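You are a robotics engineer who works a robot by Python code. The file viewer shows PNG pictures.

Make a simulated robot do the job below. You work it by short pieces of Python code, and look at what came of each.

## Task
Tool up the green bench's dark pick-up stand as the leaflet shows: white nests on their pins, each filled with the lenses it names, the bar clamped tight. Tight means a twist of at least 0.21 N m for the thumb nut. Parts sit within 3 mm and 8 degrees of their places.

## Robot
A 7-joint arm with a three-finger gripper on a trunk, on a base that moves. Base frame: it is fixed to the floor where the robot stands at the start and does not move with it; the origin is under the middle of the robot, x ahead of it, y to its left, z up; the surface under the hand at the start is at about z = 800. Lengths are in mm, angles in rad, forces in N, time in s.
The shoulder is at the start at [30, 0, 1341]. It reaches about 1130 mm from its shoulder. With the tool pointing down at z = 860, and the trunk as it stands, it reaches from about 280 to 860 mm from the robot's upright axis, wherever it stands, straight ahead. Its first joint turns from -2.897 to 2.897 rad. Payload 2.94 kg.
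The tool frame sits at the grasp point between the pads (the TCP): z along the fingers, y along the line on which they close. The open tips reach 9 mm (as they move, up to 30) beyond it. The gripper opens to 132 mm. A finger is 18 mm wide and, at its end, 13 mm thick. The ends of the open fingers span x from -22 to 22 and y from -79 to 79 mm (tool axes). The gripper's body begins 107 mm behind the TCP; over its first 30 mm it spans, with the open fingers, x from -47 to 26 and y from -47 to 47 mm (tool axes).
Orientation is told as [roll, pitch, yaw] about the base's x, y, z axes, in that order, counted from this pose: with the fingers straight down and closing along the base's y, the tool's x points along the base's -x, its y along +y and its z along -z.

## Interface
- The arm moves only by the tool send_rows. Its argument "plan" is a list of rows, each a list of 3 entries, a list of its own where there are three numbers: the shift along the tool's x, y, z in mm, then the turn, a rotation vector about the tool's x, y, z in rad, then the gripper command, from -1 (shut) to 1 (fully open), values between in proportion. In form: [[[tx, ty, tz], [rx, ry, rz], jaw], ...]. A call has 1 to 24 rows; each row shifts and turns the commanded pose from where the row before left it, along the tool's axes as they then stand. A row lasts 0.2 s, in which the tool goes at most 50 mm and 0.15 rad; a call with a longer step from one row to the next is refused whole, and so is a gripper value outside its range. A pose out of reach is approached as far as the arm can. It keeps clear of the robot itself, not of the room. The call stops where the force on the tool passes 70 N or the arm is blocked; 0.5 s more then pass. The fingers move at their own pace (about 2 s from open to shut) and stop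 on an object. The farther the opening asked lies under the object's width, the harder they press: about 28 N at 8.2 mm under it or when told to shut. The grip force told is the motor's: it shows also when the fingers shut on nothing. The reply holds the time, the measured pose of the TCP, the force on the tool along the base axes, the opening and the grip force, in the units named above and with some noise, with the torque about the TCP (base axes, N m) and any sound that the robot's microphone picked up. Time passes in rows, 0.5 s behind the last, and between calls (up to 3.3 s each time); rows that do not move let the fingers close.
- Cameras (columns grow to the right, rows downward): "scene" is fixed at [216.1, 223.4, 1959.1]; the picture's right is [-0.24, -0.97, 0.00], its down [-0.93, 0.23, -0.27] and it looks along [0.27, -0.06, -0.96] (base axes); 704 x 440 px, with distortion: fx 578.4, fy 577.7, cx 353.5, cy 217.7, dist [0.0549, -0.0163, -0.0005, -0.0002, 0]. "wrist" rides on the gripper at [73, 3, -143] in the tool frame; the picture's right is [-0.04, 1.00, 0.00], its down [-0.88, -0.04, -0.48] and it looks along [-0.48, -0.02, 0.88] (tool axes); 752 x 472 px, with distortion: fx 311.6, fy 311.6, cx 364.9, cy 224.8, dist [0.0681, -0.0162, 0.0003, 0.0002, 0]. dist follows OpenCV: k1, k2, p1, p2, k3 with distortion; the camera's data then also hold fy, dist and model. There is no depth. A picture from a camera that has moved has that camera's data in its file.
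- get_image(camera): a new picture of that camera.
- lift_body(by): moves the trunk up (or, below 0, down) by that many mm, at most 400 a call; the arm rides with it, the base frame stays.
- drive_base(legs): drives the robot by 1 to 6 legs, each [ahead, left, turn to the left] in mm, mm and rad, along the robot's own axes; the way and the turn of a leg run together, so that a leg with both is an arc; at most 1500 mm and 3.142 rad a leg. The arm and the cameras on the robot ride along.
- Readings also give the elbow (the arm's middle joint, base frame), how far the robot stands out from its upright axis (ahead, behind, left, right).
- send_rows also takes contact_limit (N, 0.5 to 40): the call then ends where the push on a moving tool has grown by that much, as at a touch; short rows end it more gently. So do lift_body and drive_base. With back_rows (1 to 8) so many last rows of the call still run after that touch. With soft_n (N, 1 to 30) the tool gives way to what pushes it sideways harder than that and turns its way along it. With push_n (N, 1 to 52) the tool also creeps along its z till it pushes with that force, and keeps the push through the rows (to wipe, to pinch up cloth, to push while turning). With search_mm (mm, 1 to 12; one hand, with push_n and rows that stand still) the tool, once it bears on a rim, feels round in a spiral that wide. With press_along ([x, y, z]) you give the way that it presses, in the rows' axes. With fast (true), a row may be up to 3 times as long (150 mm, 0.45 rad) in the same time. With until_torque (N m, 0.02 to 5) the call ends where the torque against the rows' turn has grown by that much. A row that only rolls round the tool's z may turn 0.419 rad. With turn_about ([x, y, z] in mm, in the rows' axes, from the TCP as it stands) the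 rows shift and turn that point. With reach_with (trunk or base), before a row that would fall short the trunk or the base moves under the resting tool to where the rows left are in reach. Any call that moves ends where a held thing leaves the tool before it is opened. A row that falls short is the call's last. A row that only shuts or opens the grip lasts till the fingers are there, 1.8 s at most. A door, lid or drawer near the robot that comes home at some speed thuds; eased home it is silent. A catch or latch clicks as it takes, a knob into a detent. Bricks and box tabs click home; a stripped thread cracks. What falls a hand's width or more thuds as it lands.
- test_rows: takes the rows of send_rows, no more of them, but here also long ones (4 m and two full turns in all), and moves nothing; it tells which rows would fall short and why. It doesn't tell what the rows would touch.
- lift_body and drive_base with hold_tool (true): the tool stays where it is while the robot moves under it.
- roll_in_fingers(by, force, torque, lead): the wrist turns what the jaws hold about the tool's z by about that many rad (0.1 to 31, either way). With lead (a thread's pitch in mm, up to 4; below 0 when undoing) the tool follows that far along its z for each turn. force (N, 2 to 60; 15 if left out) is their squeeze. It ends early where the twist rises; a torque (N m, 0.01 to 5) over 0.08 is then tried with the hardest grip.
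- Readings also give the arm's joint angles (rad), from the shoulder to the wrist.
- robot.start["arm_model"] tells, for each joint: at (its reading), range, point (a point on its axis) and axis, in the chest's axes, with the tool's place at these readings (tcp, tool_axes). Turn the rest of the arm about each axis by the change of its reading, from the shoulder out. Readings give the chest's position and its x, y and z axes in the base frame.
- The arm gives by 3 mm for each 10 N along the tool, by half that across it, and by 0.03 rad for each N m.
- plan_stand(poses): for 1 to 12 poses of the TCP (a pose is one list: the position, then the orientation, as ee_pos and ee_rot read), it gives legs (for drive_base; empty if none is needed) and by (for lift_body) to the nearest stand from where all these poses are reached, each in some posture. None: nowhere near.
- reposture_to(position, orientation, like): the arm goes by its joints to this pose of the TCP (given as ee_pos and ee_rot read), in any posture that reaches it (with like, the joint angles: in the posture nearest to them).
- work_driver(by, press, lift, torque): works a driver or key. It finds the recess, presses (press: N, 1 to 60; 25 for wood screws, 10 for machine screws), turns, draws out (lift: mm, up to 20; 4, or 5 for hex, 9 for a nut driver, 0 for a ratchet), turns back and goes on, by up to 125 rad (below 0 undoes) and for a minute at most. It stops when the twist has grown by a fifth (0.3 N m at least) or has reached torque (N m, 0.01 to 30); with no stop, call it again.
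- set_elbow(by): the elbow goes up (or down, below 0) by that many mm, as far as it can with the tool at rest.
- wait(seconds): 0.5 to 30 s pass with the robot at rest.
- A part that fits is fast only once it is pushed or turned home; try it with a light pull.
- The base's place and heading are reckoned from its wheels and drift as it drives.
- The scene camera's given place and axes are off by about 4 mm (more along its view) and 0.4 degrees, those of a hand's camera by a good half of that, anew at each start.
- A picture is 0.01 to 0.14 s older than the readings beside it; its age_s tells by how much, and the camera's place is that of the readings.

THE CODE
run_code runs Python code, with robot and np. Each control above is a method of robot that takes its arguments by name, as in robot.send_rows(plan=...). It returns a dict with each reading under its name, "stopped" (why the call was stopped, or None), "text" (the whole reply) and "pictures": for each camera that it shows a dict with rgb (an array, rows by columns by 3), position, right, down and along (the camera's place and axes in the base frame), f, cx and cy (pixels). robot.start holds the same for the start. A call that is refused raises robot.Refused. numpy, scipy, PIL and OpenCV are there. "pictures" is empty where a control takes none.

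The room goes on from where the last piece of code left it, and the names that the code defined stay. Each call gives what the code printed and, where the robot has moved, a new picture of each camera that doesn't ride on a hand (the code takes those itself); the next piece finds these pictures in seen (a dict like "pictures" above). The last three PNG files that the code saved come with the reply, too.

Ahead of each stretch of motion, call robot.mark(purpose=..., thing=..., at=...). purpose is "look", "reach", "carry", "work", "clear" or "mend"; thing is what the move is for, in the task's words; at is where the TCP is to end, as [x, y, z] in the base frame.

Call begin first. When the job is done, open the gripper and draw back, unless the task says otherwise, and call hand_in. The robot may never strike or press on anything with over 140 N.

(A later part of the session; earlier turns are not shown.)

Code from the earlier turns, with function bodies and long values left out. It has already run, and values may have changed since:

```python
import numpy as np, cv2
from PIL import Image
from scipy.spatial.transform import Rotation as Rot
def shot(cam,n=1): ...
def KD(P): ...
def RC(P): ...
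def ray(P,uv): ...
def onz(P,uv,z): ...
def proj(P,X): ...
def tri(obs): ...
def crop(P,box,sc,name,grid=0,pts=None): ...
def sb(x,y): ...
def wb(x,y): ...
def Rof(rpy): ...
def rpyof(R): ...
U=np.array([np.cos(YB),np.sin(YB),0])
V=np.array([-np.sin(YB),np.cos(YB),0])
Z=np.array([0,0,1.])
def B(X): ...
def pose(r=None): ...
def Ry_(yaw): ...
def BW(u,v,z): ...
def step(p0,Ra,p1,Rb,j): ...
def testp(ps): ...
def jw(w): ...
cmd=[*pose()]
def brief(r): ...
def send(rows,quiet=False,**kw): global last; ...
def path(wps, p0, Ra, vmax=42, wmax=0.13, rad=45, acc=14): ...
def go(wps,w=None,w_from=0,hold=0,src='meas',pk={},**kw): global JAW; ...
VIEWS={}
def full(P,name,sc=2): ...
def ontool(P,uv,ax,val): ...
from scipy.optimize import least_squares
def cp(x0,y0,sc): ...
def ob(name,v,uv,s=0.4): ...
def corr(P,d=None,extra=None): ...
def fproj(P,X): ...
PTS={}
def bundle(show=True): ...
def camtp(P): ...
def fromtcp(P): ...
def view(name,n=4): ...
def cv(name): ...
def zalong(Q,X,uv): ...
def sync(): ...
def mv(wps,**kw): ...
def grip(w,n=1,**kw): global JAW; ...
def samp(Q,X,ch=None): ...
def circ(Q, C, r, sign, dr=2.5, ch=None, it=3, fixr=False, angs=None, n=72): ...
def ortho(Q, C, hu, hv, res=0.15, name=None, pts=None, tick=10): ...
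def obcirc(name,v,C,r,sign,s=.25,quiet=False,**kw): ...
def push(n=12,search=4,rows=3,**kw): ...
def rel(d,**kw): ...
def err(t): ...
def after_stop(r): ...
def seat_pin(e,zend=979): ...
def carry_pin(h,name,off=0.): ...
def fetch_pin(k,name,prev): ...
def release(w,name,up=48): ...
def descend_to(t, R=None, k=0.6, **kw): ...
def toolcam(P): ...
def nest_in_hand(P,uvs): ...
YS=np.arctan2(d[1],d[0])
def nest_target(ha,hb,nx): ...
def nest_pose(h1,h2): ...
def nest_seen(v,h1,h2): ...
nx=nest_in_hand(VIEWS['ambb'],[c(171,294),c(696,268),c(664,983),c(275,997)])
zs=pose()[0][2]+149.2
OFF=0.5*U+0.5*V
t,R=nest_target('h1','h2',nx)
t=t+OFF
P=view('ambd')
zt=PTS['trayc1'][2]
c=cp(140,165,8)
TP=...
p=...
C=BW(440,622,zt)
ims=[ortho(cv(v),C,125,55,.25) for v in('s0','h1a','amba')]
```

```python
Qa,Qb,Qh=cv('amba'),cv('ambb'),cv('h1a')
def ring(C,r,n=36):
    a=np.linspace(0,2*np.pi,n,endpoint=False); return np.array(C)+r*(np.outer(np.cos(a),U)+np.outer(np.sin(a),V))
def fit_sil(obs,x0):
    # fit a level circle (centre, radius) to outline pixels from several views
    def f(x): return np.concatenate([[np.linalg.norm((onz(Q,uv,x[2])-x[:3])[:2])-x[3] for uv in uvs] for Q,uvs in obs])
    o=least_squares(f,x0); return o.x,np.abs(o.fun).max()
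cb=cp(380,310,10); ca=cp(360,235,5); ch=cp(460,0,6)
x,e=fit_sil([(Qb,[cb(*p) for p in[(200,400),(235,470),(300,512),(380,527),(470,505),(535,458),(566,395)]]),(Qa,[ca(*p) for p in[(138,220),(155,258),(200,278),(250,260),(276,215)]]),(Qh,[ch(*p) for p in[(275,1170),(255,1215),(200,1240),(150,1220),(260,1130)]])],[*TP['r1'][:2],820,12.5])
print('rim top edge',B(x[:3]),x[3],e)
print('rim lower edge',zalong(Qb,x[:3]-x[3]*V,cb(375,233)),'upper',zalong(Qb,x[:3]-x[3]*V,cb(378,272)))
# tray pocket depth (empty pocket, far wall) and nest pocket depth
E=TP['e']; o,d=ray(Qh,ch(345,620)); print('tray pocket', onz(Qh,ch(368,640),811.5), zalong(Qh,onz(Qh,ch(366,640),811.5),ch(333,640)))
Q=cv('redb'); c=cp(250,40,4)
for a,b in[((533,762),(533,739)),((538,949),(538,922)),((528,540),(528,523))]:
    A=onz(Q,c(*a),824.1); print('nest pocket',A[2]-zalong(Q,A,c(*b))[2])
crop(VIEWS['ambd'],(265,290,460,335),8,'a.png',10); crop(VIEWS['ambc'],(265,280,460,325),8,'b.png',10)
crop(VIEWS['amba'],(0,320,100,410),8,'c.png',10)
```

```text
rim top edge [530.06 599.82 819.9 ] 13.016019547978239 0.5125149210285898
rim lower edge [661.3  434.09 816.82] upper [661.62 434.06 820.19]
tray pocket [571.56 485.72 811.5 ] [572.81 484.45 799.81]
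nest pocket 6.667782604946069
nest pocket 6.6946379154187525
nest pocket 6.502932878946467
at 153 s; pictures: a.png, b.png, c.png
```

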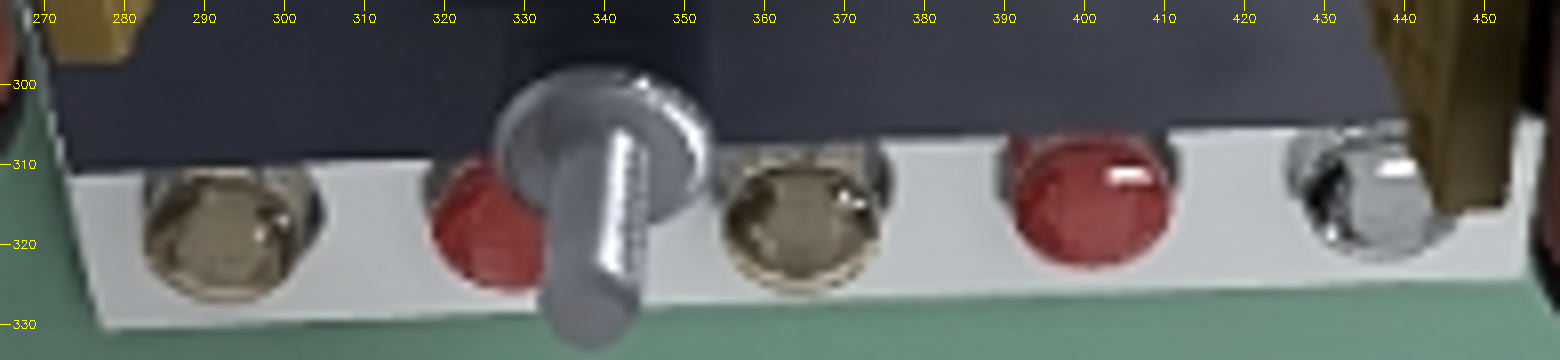

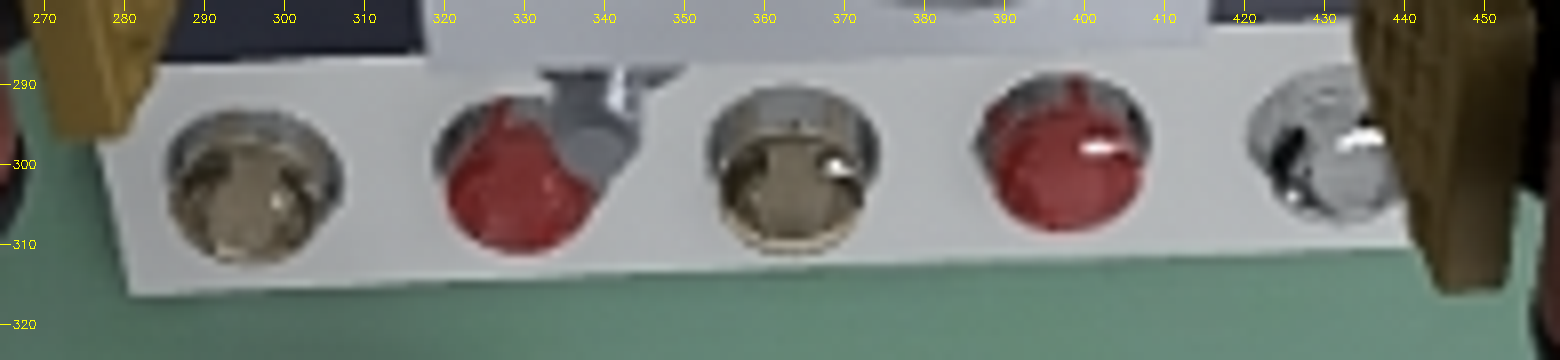

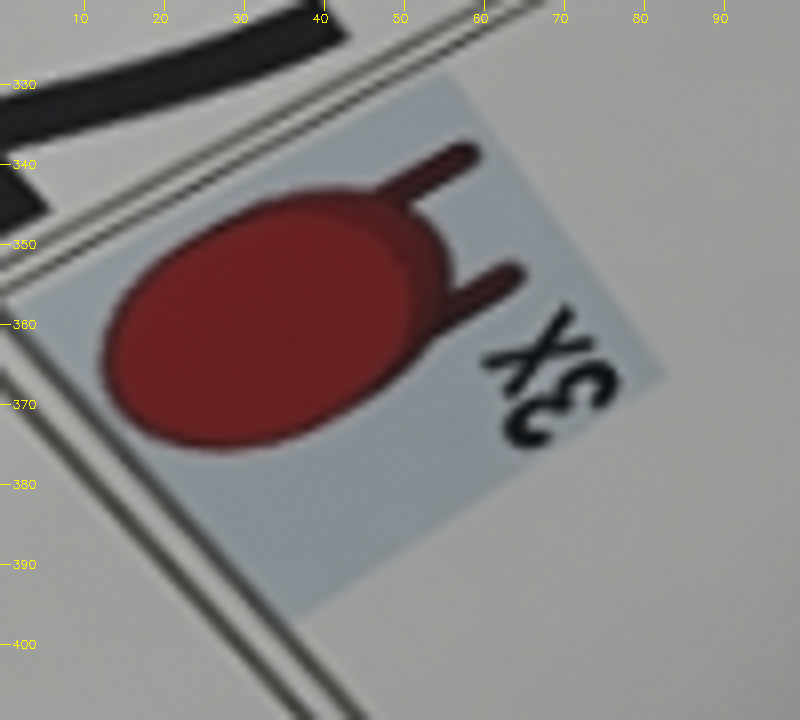

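```python
def vline(views):
    A=[];b=[]
    for Q,uvs in views:
        for uv in uvs:
            o,d=ray(Q,uv); n=np.array([-d[1],d[0]]);n/=np.linalg.norm(n);A.append(n);b.append(n@o[:2])
    return np.linalg.lstsq(np.array(A),np.array(b),rcond=None)[0]
x=vline([(cv('s0'),[(100,200),(20,143)]),(cv('h1a'),[wb(1300,305),wb(1480,365)]),(cv('ambc'),[wb(674,720)])]); print('post',B(np.r_[x,0]))
print('table left edge',B(onz(cv('h1a'),wb(1200,380),801)),B(onz(cv('ambc'),wb(600,675),801)))
print('leaflet',B(onz(cv('h1a'),wb(1150,495),801)),B(onz(cv('s0'),(140,150),801)))
for k in ('a1','a2','a3'): print(k,TP[k],np.hypot(*TP[k][:2]))
```

```text
post [485.55 765.05   0.  ]
table left edge [535.82 733.17 801.  ] [539.24 730.62 801.  ]
leaflet [619.64 726.61 801.  ] [616.3  726.13 801.  ]
a1 [676.42 492.92 811.51] 836.9667612272085
a2 [583.3  517.18 811.51] 779.5641554621224
a3 [478.66 494.69 811.51] 688.3564632741612
at 153 s; pictures: none, as the robot has not moved
```

```python
RL=Rof([0.0,0.0,YS])
p=release(72,'amber nest')
t=TP['a1']
robot.mark(purpose='reach',thing='amber lens',at=[*t[:2],843])
r=mv([(p+[0,0,58],None),(BW(500,600,1040),RL),([*t[:2],985],None),([*t[:2],868],None)],w=35,w_from=4,hold=2,pk=dict(acc=10,rad=45))
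P=view('a1a'); full(P,'a.png'); ortho(corr(P),[*(t-24*U-24*V)[:2],820],50,50,.1,'b.png',pts=[[*TP[k][:2],820] for k in('a1','r1','r2','c1')])
```

```text
t 157.9 pos [679.2 494.4 861.7] B [532.54 649.73 861.7 ] rot [-0.006, 0.003, 1.326] F [-0.5, -0.3, -1.0] T [0.0, 0.03, 0.01] w 34.2 ff 0.0 stop None
    ['mean force: [-0.34, 0.2, 0.13]', "joints allow a turn about the tool's z of: [3.665, -2.269]"]
at 158 s; pictures: scene, a.png, b.png
```

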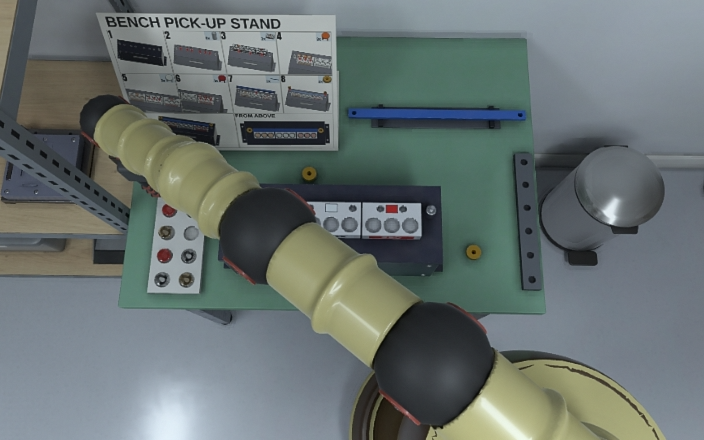

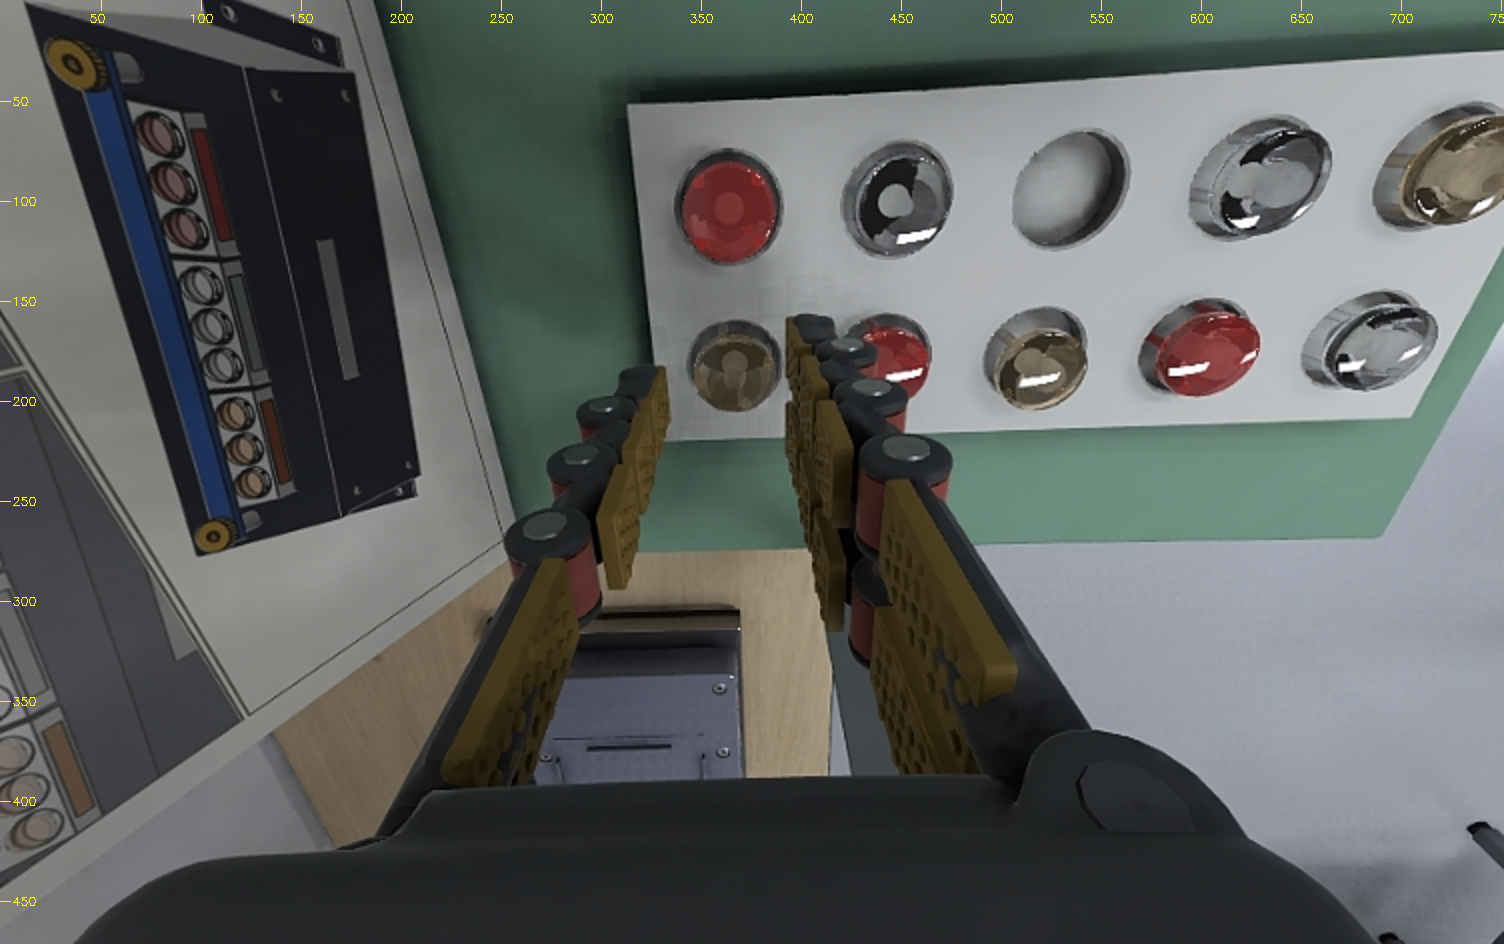

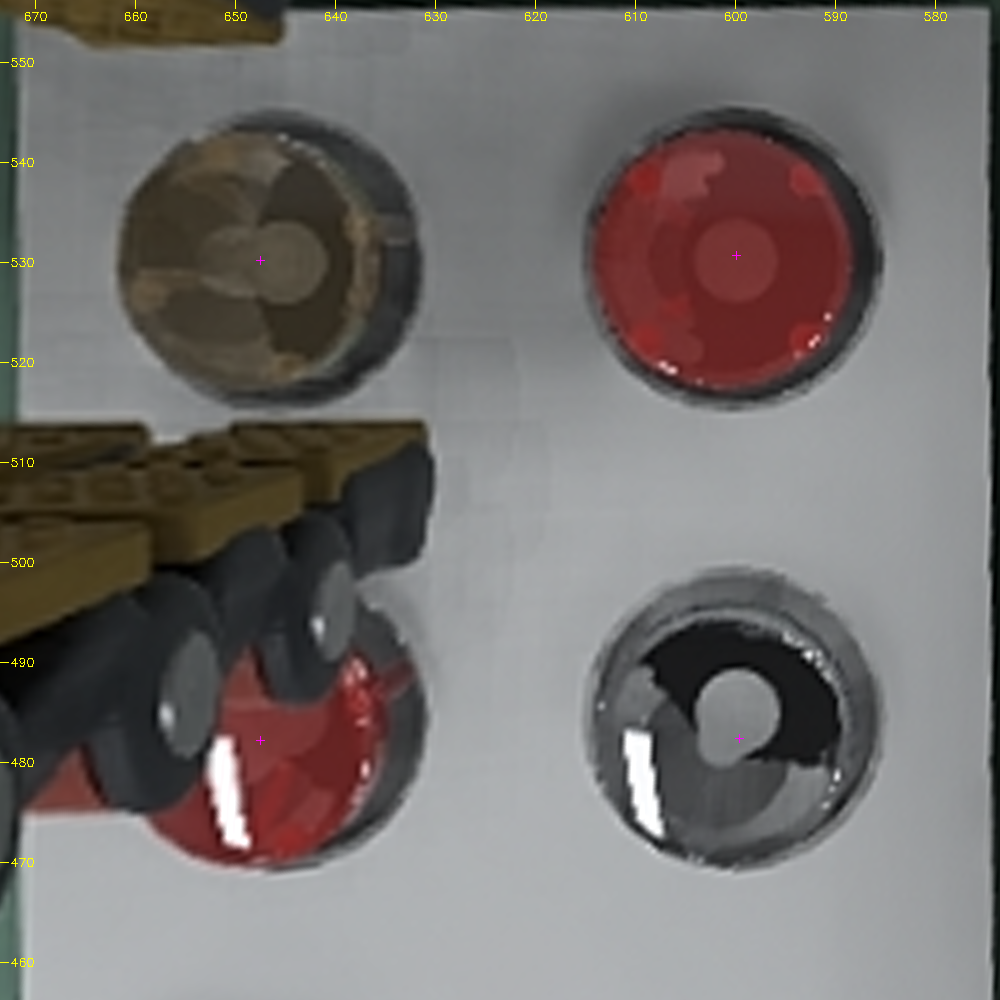

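```python
Q=corr(VIEWS['a1a'])
def lens_c(Q,C,**kw):
    return circ(Q,[*C[:2],819.8],13,1,dr=2.2,fixr=True,ch=[0.2,0.4,0.4],**kw)
for k in TP:
    if k!='e': C,rr,n=lens_c(Q,TP[k]+1.2*V); print(k,B(C),n)
r=descend_to(BW(530.5,648.7,845),hold=1,k=.8,pk=dict(acc=6))
r=mv([(cmd[0]-7*Z,None)],pk=dict(vmax=1.2,acc=1.2),contact_limit=2.5); after_stop(r)
P=view('a1b'); crop(P,(290,130,450,250),7,'a.png',10)
```

```text
a1 [530.07 649.14 819.8 ] 25
r1 [531.77 602.21 819.8 ] 25
r2 [482.48 649.18 819.8 ] 20
c1 [481.33 602.01 819.8 ] 27
a2 [435.55 649.37 819.8 ] 30
r3 [386.62 648.58 819.8 ] 45
c2 [386.61 600.98 819.8 ] 49
c3 [338.73 648.6  819.8 ] 44
a3 [338.77 600.58 819.8 ] 26
t 158.8 pos [675.  493.1 847.1] B [528.8  647.41 847.1 ] rot [-0.006, 0.003, 1.326] F [-0.1, -0.5, -0.2] T [0.05, 0.0, 0.03] w 34.2 ff 0.0 stop None
    ["joints allow a turn about the tool's z of: [3.665, -2.269]"]
t 160.8 pos [674.9 494.6 842.6] B [528.33 648.84 842.6 ] rot [-0.006, 0.003, 1.326] F [-0.8, -0.5, 0.1] T [0.01, -0.01, 0.0] w 34.2 ff 0.0 stop stopped in row 6: the force on the tool changed by as much as was asked; the commanded pose now lies on the row's line, as far along as the tool got
    ["joints allow a turn about the tool's z of: [3.665, -2.269]", "stopped in row 6: the force on the tool changed by as much as was asked; the commanded pose now lies on the row's line, as far along as the tool got"]
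at 161 s; pictures: scene, a.png
```

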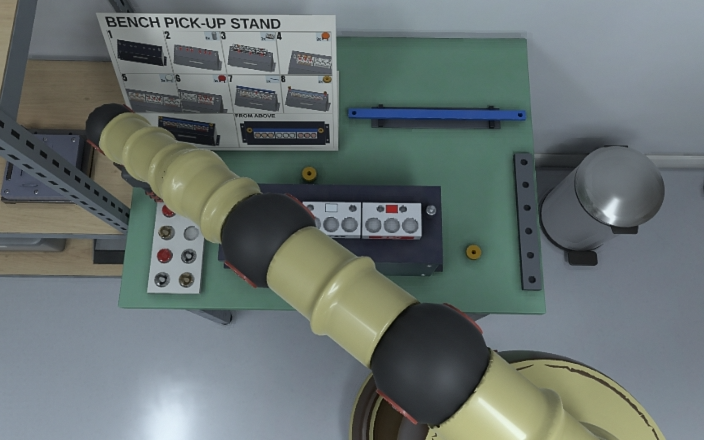

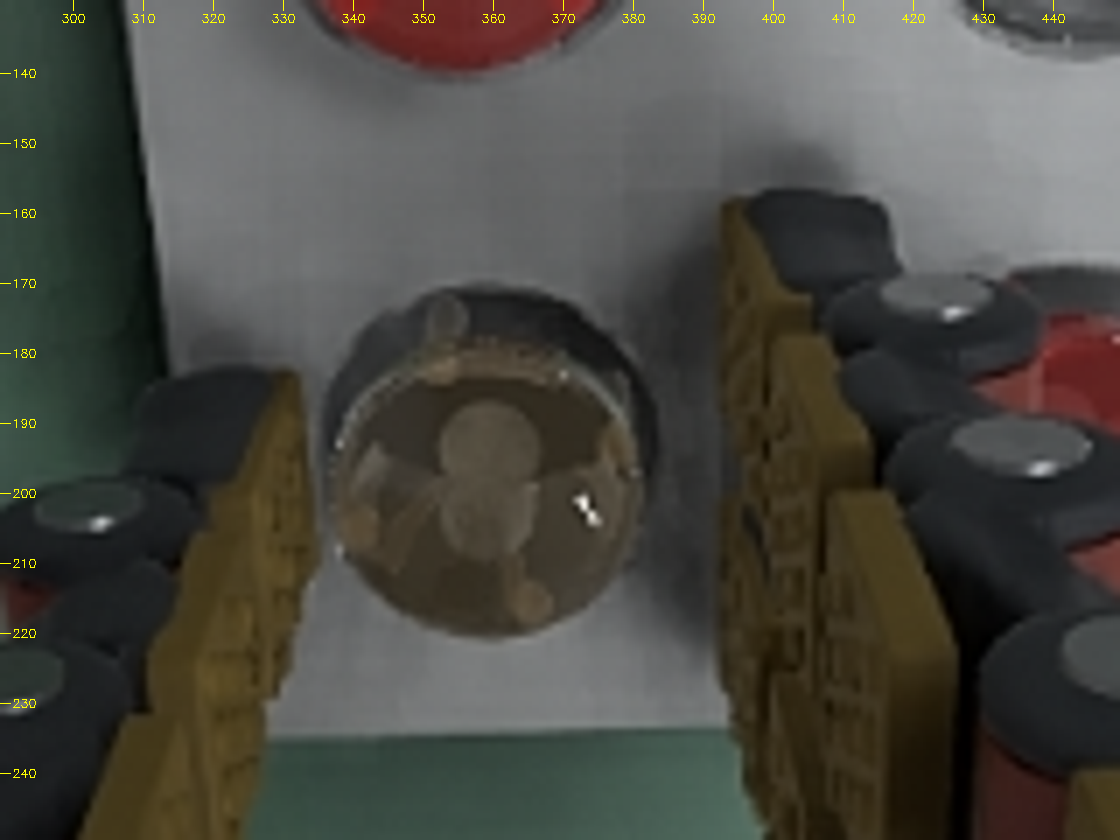

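```python
r=mv([(cmd[0]+1.6*U+0.3*Z,None)],w=20.5,hold=4)
P=view('a1c'); crop(P,(290,130,450,250),7,'a.png',10)
```

```text
t 162.5 pos [676.1 493.7 842.4] B [529.71 648.27 842.4 ] rot [-0.001, 0.005, 1.327] F [-0.2, 0.2, -0.2] T [0.01, -0.05, -0.04] w 24.8 ff 10.4 stop None
    ['mean force: [-0.05, -0.04, 0.08]', "joints allow a turn about the tool's z of: [3.665, -2.269]"]
at 163 s; pictures: scene, a.png
```

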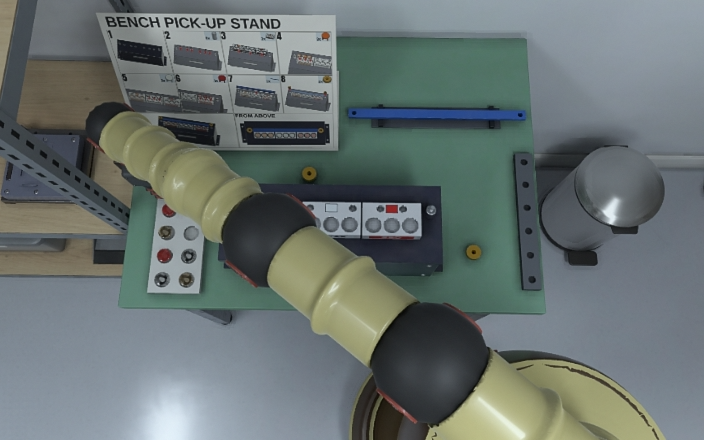

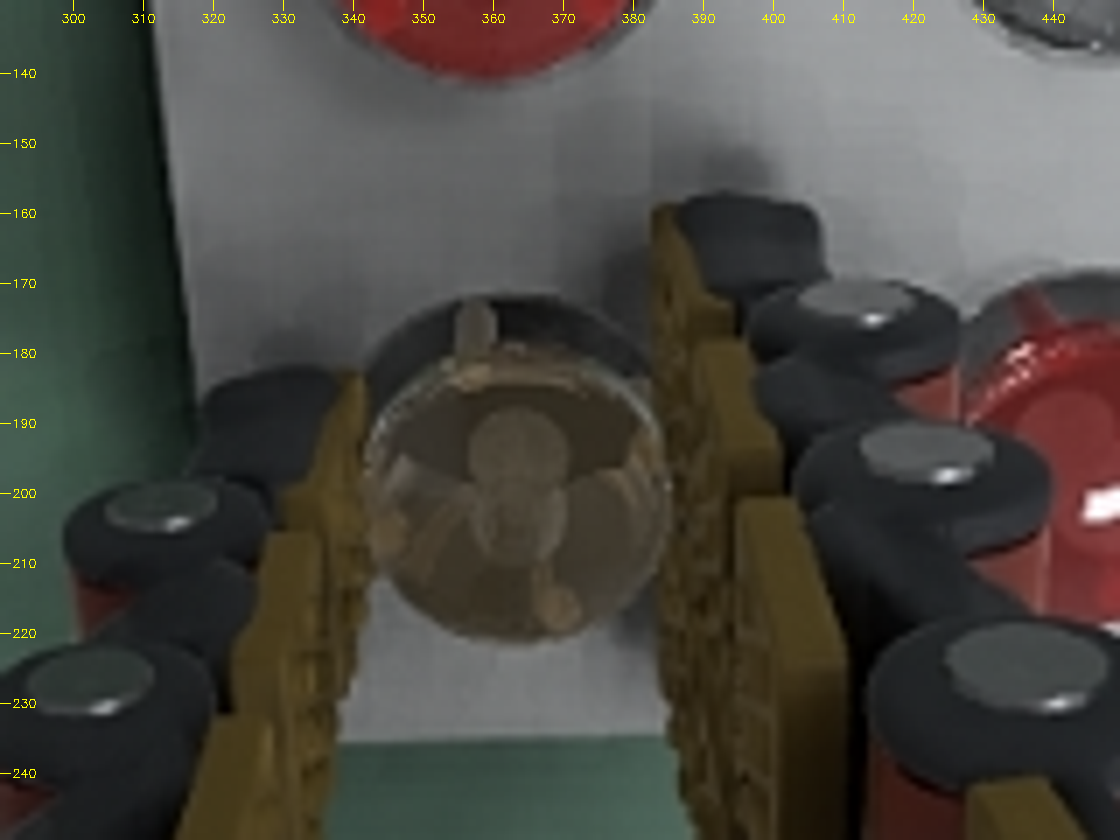

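```python
def lens_in_hand(P,uvs,z):
    T=toolcam(P); pts=np.array([(lambda o,d:o+d*(z-o[2])/d[2])(*ray(T,uv)) for uv in uvs])
    o=least_squares(lambda x:np.linalg.norm(pts[:,:2]-x,axis=1)-13,[0,0]); print('lens in tool',o.x,np.abs(o.fun).max().round(2)); return o.x
c=cp(290,130,7); lx=lens_in_hand(VIEWS['a1c'],[c(364,490),c(400,585),c(460,632),c(520,644),c(590,625),c(645,572),c(669,490)],842.4-819.8)
# pocket centres as seen when the nests were set down
def pockets(v,guess):
    Q=corr(VIEWS[v]); return [circ(Q,g,14,1,dr=3)[0] for g in guess]
for v,nm in(('ambd','a'),('clrd','c'),('redd','r')):
    ps=pockets(v,[PTS['%sp%d'%(nm,i)]+1.2*V+.5*U for i in(1,2,3)])
    for i,q in enumerate(ps): PTS['%sP%d'%(nm,i+1)]=q
    print(nm,B(np.array(ps)).tolist())
def carry_lens(pk_,name,lx,first=False):
    zs=pose()[0][2]+161.9; cmd[0][2]=pose()[0][2]
    t=PTS[pk_]-RL@np.r_[lx,0]; bt=B(t); p=cmd[0].copy(); b=B(p)
    robot.mark(purpose='carry',thing=name,at=[*t[:2],zs])
    r=mv([(p+[0,0,25],None),(BW(b[0]+(bt[0]-b[0])*.2,b[1]-3,1050),None),([*t[:2],1050],None),([*t[:2],zs+13],None)],hold=2,pk=dict(acc=10,rad=45))
    P=view(pk_+'a'); print('err',B(err([*t[:2],zs+13])),'seat',zs); return zs
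zs=carry_lens('aP1','amber lens',lx)
P=VIEWS['aP1a']; crop(P,(270,20,470,260),5,'a.png',10)
for k in('aP2','aP3'): C,rr,n=circ(corr(P),PTS[k],14,1,dr=2.5); print(k,B(C),B(C-PTS[k]),rr,n)
```

```text
lens in tool [-0.69  0.46] 0.48
a [[414.9967436838407, 450.11708290450053, 973.293713963337], [415.0214297606375, 417.70010489753923, 973.293713963337], [414.93456062217604, 385.4103783925683, 973.293713963337]]
c [[415.21938772228503, 339.29144084667263, 973.3003513371976], [415.5414233079582, 306.98770336568134, 973.3003513371976], [415.77898241484775, 274.7126305474909, 973.3003513371976]]
r [[416.66201410498286, 232.97424171595878, 973.2993128308877], [416.8598912563891, 200.5064286074306, 973.2993128308877], [417.04770810534063, 168.05029289898323, 973.2993128308877]]
t 166.8 pos [ 517.8  328.2 1017.3] B [ 418.28  448.19 1017.3 ] rot [-0.002, 0.008, 1.327] F [0.8, -0.4, -0.3] T [0.02, 0.02, -0.02] w 24.8 ff 11.1 stop None
    ['mean force: [0.03, 0.05, -0.04]', "joints allow a turn about the tool's z of: [3.665, -2.269]"]
err [-2.81  1.23  0.  ] seat 1004.3
aP2 [416.23 417.2  973.29] [ 1.21 -0.5   0.  ] 13.936432008284735 61
aP3 [416.31 385.   973.29] [ 1.38 -0.41  0.  ] 13.871762372884072 65
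at 167 s; pictures: scene, a.png
```

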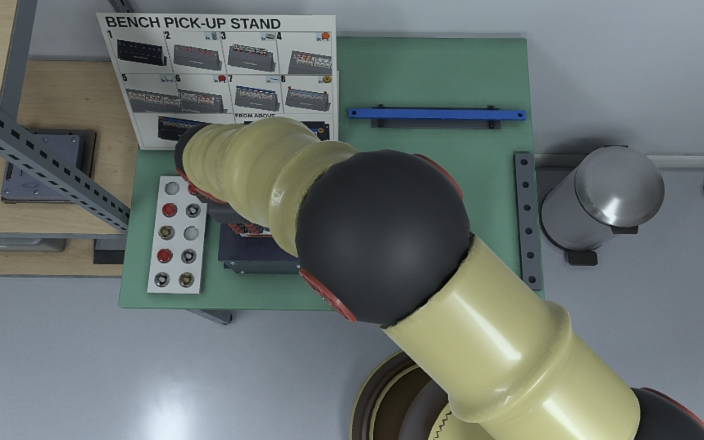

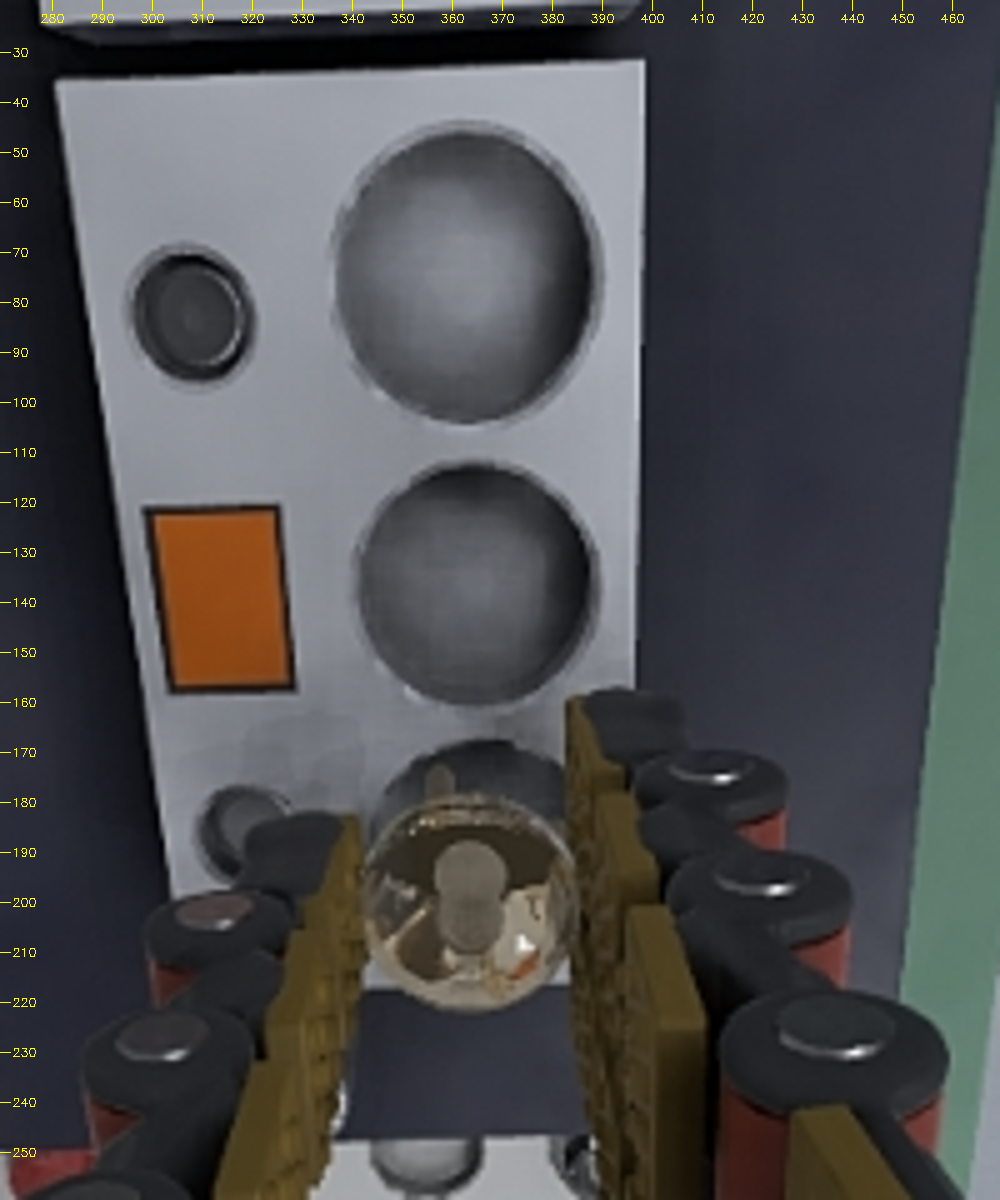

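```python
def lens_err(pk_,lx,off):
    p,R=pose(); foot=p+R@np.r_[lx,37.5]; e=PTS[pk_]+off-foot; e[2]=0; return e
def set_lens(pk_,lx,off,zs):
    e=lens_err(pk_,lx,off); print('e',B(e))
    r=rel(e*.8+(zs+9-pose()[0][2])*Z,hold=1)
    e=lens_err(pk_,lx,off); print('e',B(e))
    if np.linalg.norm(e)>1.7:
        r=rel(e*.6,hold=1); print('e',B(lens_err(pk_,lx,off)))
    r=push(3,0,rows=6,soft_n=1); print('e',B(lens_err(pk_,lx,off)),'dz',r['ee_pos'][2]-zs)
    P=view(pk_+'b'); crop(P,(290,100,450,250),6,'a.png',10); return r
r=set_lens('aP1',lx,1.2*U-0.5*V,zs)
```

```text
e [-1.69  1.04  0.  ]
t 167.6 pos [ 514.8  329.7 1015.7] B [ 415.    448.89 1015.7 ] rot [-0.003, 0.003, 1.326] F [-0.1, -0.8, 0.5] T [0.0, 0.01, -0.01] w 24.8 ff 10.4 stop None
    ["joints allow a turn about the tool's z of: [3.665, -2.269]"]
e [1.56 0.15 0.  ]
t 169.0 pos [ 514.8  330.6 1006.2] B [ 414.77  449.76 1006.2 ] rot [-0.002, 0.007, 1.326] F [-0.5, -0.1, -0.7] T [0.01, -0.02, -0.03] w 24.8 ff 11.3 stop None
    ['mean force: [-0.09, 0.06, -0.03]', "joints allow a turn about the tool's z of: [3.665, -2.269]"]
e [ 1.82 -0.57  0.  ] dz 1.900000000000091
at 169 s; pictures: scene, a.png
```

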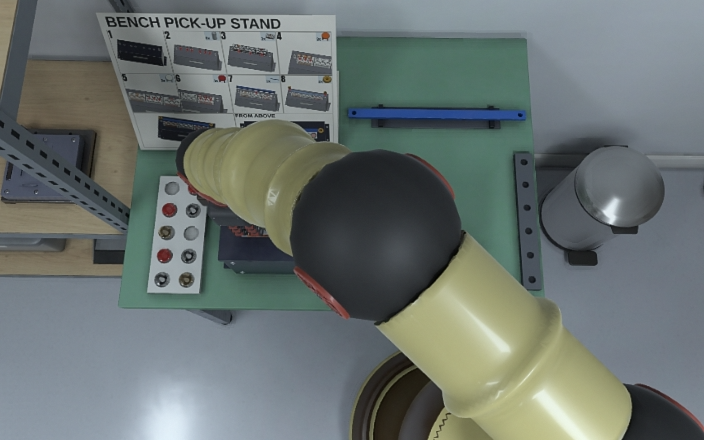

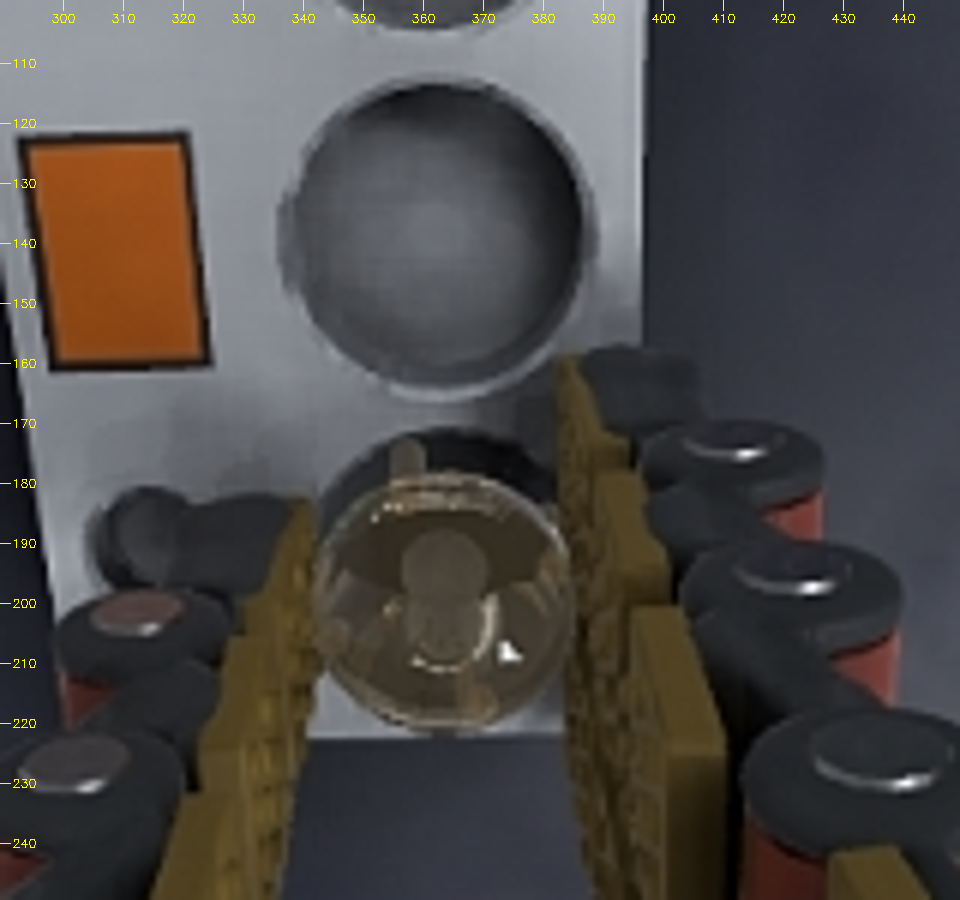

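```python
r=push(3,0,rows=4,soft_n=1)
P=view('aP1c'); crop(P,(290,100,450,250),6,'a.png',10)
```

```text
t 170.0 pos [ 514.3  329.8 1003.6] B [ 414.49  448.86 1003.6 ] rot [-0.002, 0.003, 1.327] F [-0.4, -1.0, 2.3] T [0.08, 0.03, 0.02] w 24.8 ff 10.8 stop None
    ['mean force: [-0.25, -0.23, 0.78]', "joints allow a turn about the tool's z of: [3.665, -2.269]"]
at 170 s; pictures: scene, a.png
```

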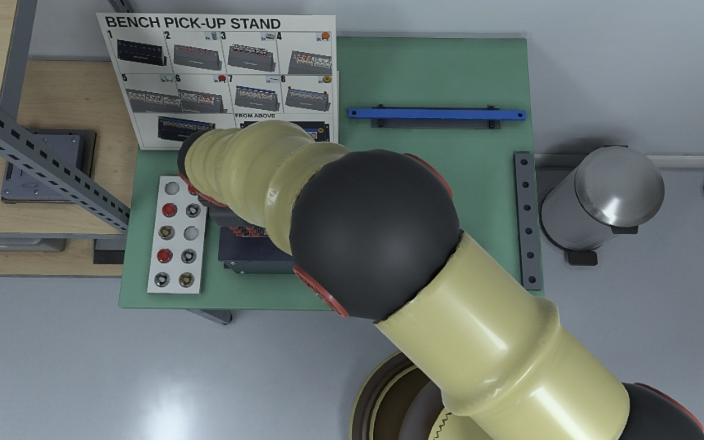

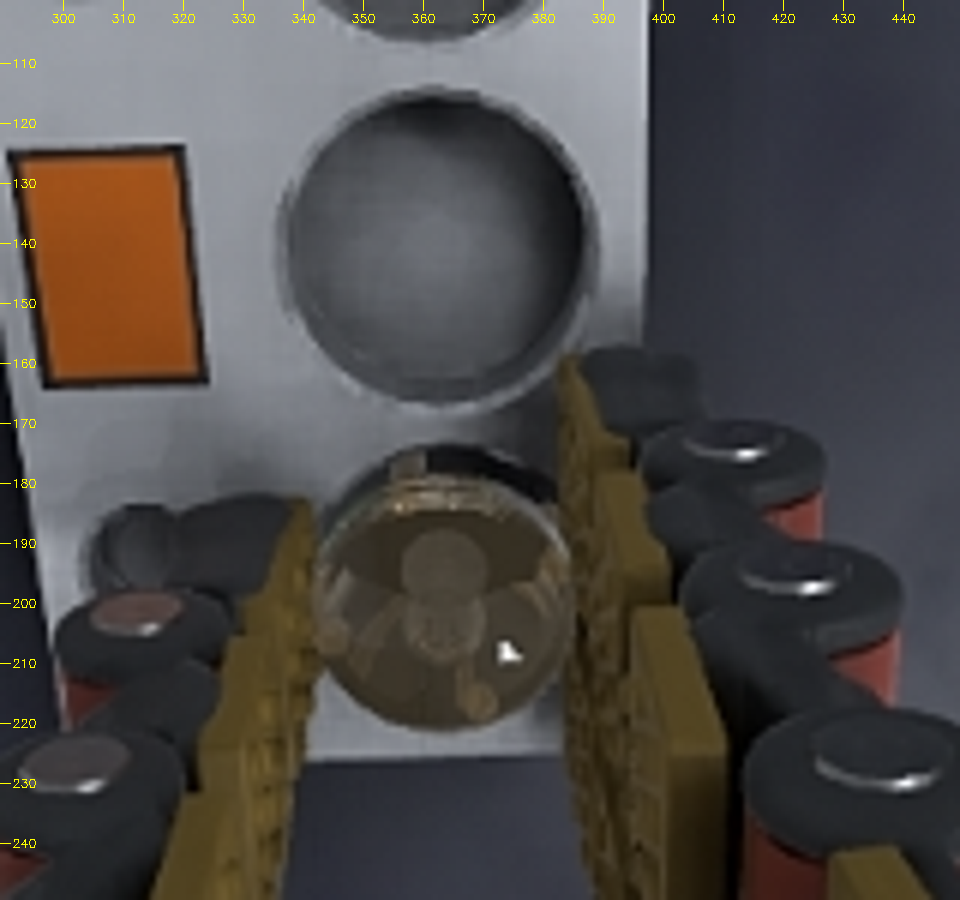

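```python
def fetch_lens(k,name,prev):
    p=release(35,prev); b=B(p); t=TP[k]+1.2*V; bt=B(t)
    robot.mark(purpose='reach',thing=name,at=[*t[:2],843])
    r=mv([(p+[0,0,38],None),(BW(bt[0]+(b[0]-bt[0])*.15,bt[1]-4,1042),RL),([*t[:2],868],None)],hold=2,pk=dict(acc=10,rad=45))
    P=view(k+'a'); ortho(corr(P),[*t[:2],819.8],30,30,.08,'a.png',tick=5); crop(P,(200,50,560,260),3,'b.png',20)
fetch_lens('a2','amber lens','amber lens')
```

```text
t 174.0 pos [585.8 517.6 867.3] B [436.31 648.62 867.3 ] rot [-0.007, -0.001, 1.318] F [0.1, -0.4, -0.2] T [-0.01, -0.01, 0.0] w 34.8 ff 0.1 stop None
    ['mean force: [0.59, -0.2, -0.11]', "joints allow a turn about the tool's z of: [3.491, -2.443]"]
at 174 s; pictures: scene, a.png, b.png
```

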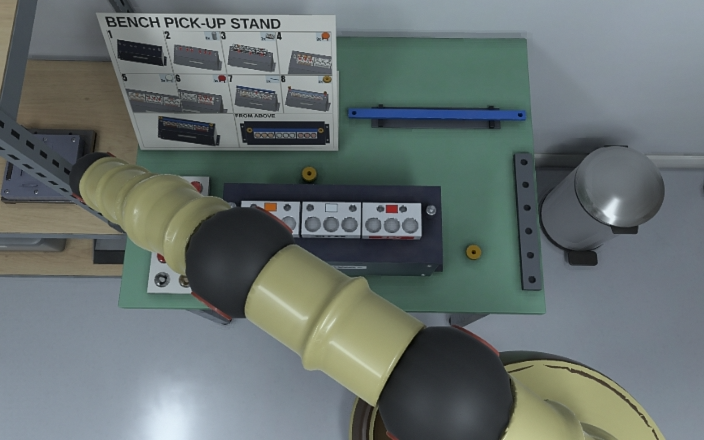

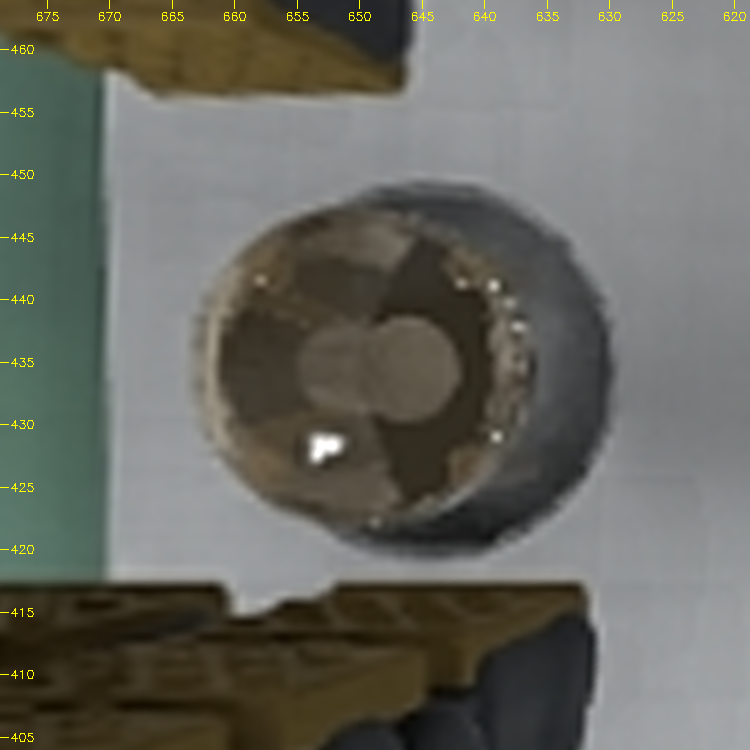

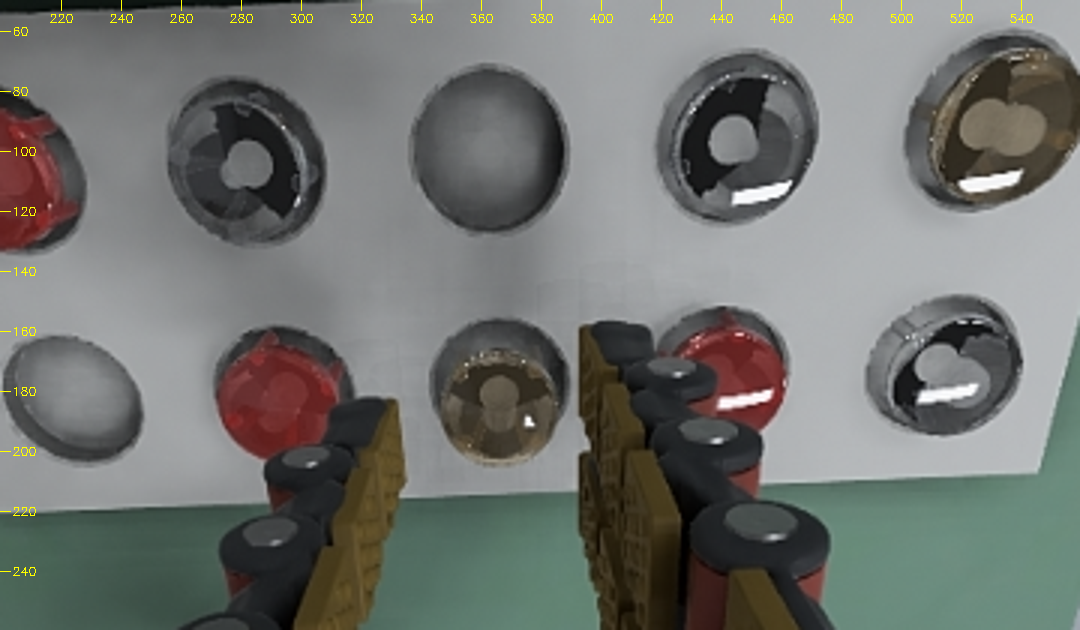

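```python
def take_lens(k,u,v):
    t=BW(u+0.4,v,843.2)
    r=descend_to(t+[0,0,1.5],hold=1,k=.6,pk=dict(acc=6),contact_limit=4); after_stop(r)
    e=err(t); e[2]=min(e[2],0) if abs(e[2])>.8 else 0
    r=mv([(cmd[0]+e*np.array([.5,.5,.8])+1e-3,None)],w=20.5,w_from=0,hold=4)
    P=view(k+'c'); crop(P,(290,130,450,250),7,'a.png',10); return r
r=take_lens('a2',434.6,650.0)
```

```text
t 175.2 pos [585.2 519.3 845.2] B [435.3  650.11 845.2 ] rot [-0.005, 0.001, 1.318] F [0.1, 0.8, 0.0] T [-0.02, -0.02, 0.03] w 34.8 ff 0.1 stop None
    ["joints allow a turn about the tool's z of: [3.491, -2.443]"]
t 176.9 pos [584.8 518.9 843.6] B [435.01 649.63 843.6 ] rot [-0.004, 0.001, 1.316] F [0.2, 0.2, 0.5] T [-0.01, 0.0, 0.02] w 25.1 ff 10.7 stop None
    ['mean force: [-0.02, -0.12, 0.09]', "joints allow a turn about the tool's z of: [3.491, -2.443]"]
at 177 s; pictures: scene, a.png
```

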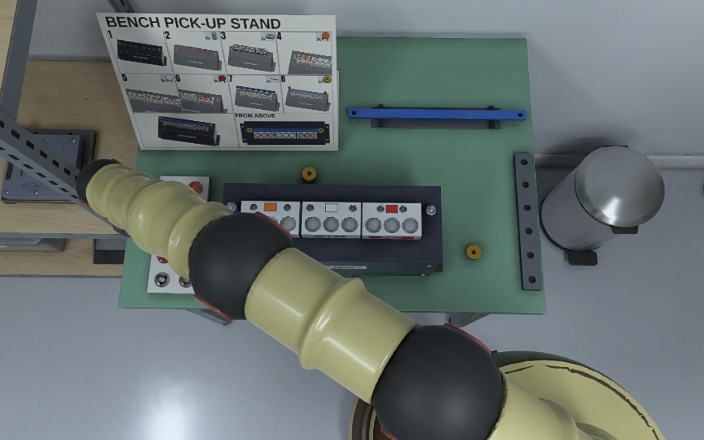

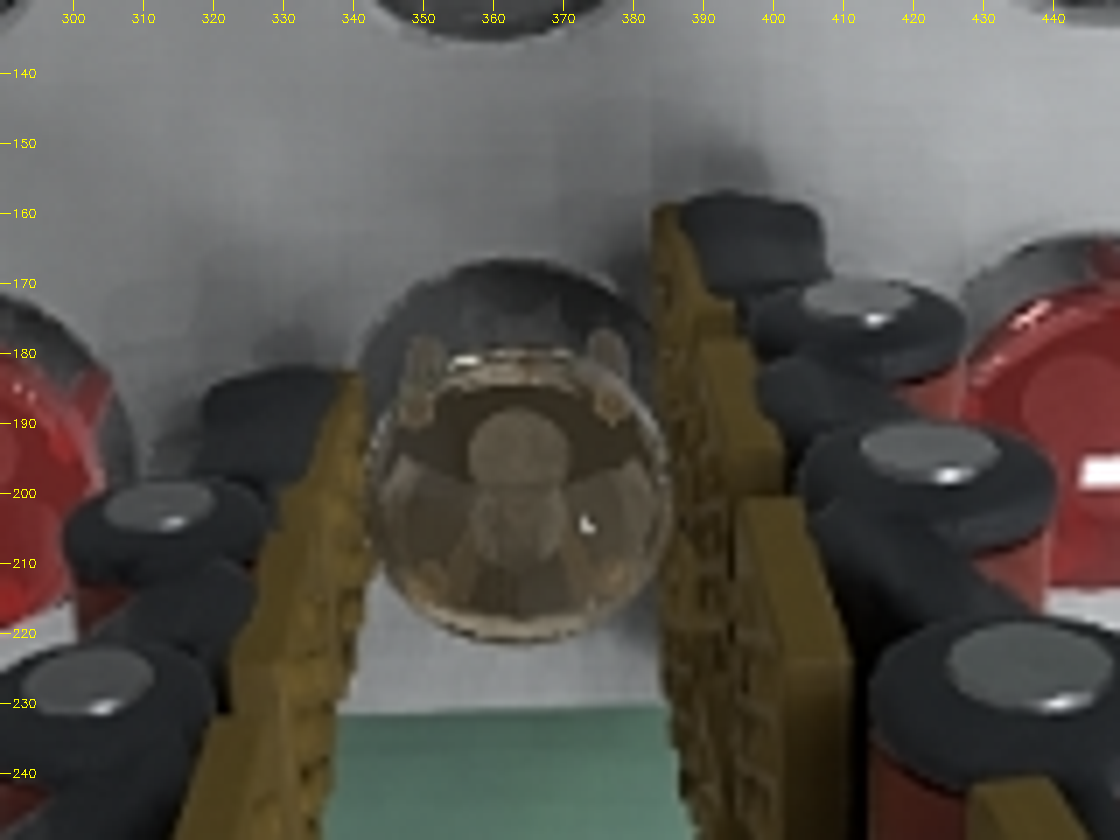

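```python
def lens_auto(P):
    g=P['rgb'].astype(float)[:,361:367].mean((1,2)); ys=np.arange(215,228,.1); G=np.interp(ys+.6,np.arange(len(g)),g)-np.interp(ys-.6,np.arange(len(g)),g); y=ys[G.argmax()]
    T=toolcam(P); o,d=ray(T,(363.7,y)); z=P['tp'][2]-819.8; X=o+d*(z-o[2])/d[2]; lx=np.array([X[0]+13,0.4]); print('far edge',round(y,1),'lens in tool',lx); return lx
lens_auto(VIEWS['a1c'])
def view_off(pk_,refs):
    Q=corr(VIEWS[pk_+'a']); es=[]
    for k in refs:
        C,rr,n=circ(Q,PTS[k],14,1,dr=2.5); print(k,B(C-PTS[k]),round(rr,2),n)
        if n>40 and abs(rr-14)<.4: es.append(C-PTS[k])
    return np.mean(es,0) if es else np.zeros(3)
def set_lens(pk_,lx,off,zs):
    e=lens_err(pk_,lx,off); print('e',B(e))
    r=rel(e*.7+(zs+8.5-pose()[0][2])*Z,hold=1)
    e=lens_err(pk_,lx,off); print('e',B(e))
    if np.linalg.norm(e)>1.9:
        r=rel(e*.6,hold=1); print('e',B(lens_err(pk_,lx,off)))
    r=push(3,0,rows=9,soft_n=1); print('e',B(lens_err(pk_,lx,off)),'dz',r['ee_pos'][2]-zs)
    P=view(pk_+'b'); a=crop(VIEWS[pk_+'a'],(300,100,430,300),5,None,10); b=crop(P,(300,100,430,300),5,None,10); Image.fromarray(np.hstack([a,b])).save('c.png'); return r
lx=lens_auto(VIEWS['a2c'])
zs=carry_lens('aP2','amber lens',lx)
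off=view_off('aP2',['aP3'])*.6
r=set_lens('aP2',lx,off,zs)
```

```text
far edge 221.4 lens in tool [-0.88  0.4 ]
far edge 221.6 lens in tool [-1.65  0.4 ]
t 180.5 pos [ 505.8  297.7 1017.4] B [ 414.36  415.65 1017.4 ] rot [-0.004, 0.0, 1.316] F [-0.8, -1.4, -0.1] T [0.01, 0.0, -0.01] w 25.1 ff 14.0 stop None
    ['mean force: [-0.11, -0.12, -0.23]', "joints allow a turn about the tool's z of: [3.665, -2.094]"]
err [1.07 0.4  1.1 ] seat 1005.5
aP3 [ 0.57 -0.86  0.  ] 13.97 57
e [ 1.26 -0.12  0.  ]
t 180.9 pos [ 508.8  298.8 1014.3] B [ 416.98  417.47 1014.3 ] rot [-0.002, 0.0, 1.316] F [-0.8, 0.1, -0.1] T [0.01, -0.02, 0.01] w 25.1 ff 14.0 stop None
    ["joints allow a turn about the tool's z of: [3.665, -2.094]"]
e [-1.29 -1.94  0.  ]
t 181.6 pos [ 507.   296.5 1014. ] B [ 415.82  414.79 1014.  ] rot [-0.004, 0.0, 1.316] F [-0.4, 0.0, 0.2] T [0.05, 0.02, 0.01] w 25.1 ff 13.1 stop None
    ["joints allow a turn about the tool's z of: [3.665, -2.094]"]
e [-0.21  0.74  0.  ]
t 183.8 pos [ 507.5  295.9 1003.3] B [ 416.46  414.34 1003.3 ] rot [-0.004, 0.0, 1.316] F [0.4, 1.5, 0.7] T [-0.05, 0.05, 0.03] w 25.1 ff 13.9 stop None
    ['mean force: [0.22, 0.05, 0.01]', "joints allow a turn about the tool's z of: [3.665, -2.094]"]
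e [-0.84  1.2   0.  ] dz -2.2000000000000455
at 184 s; pictures: scene, c.png
```

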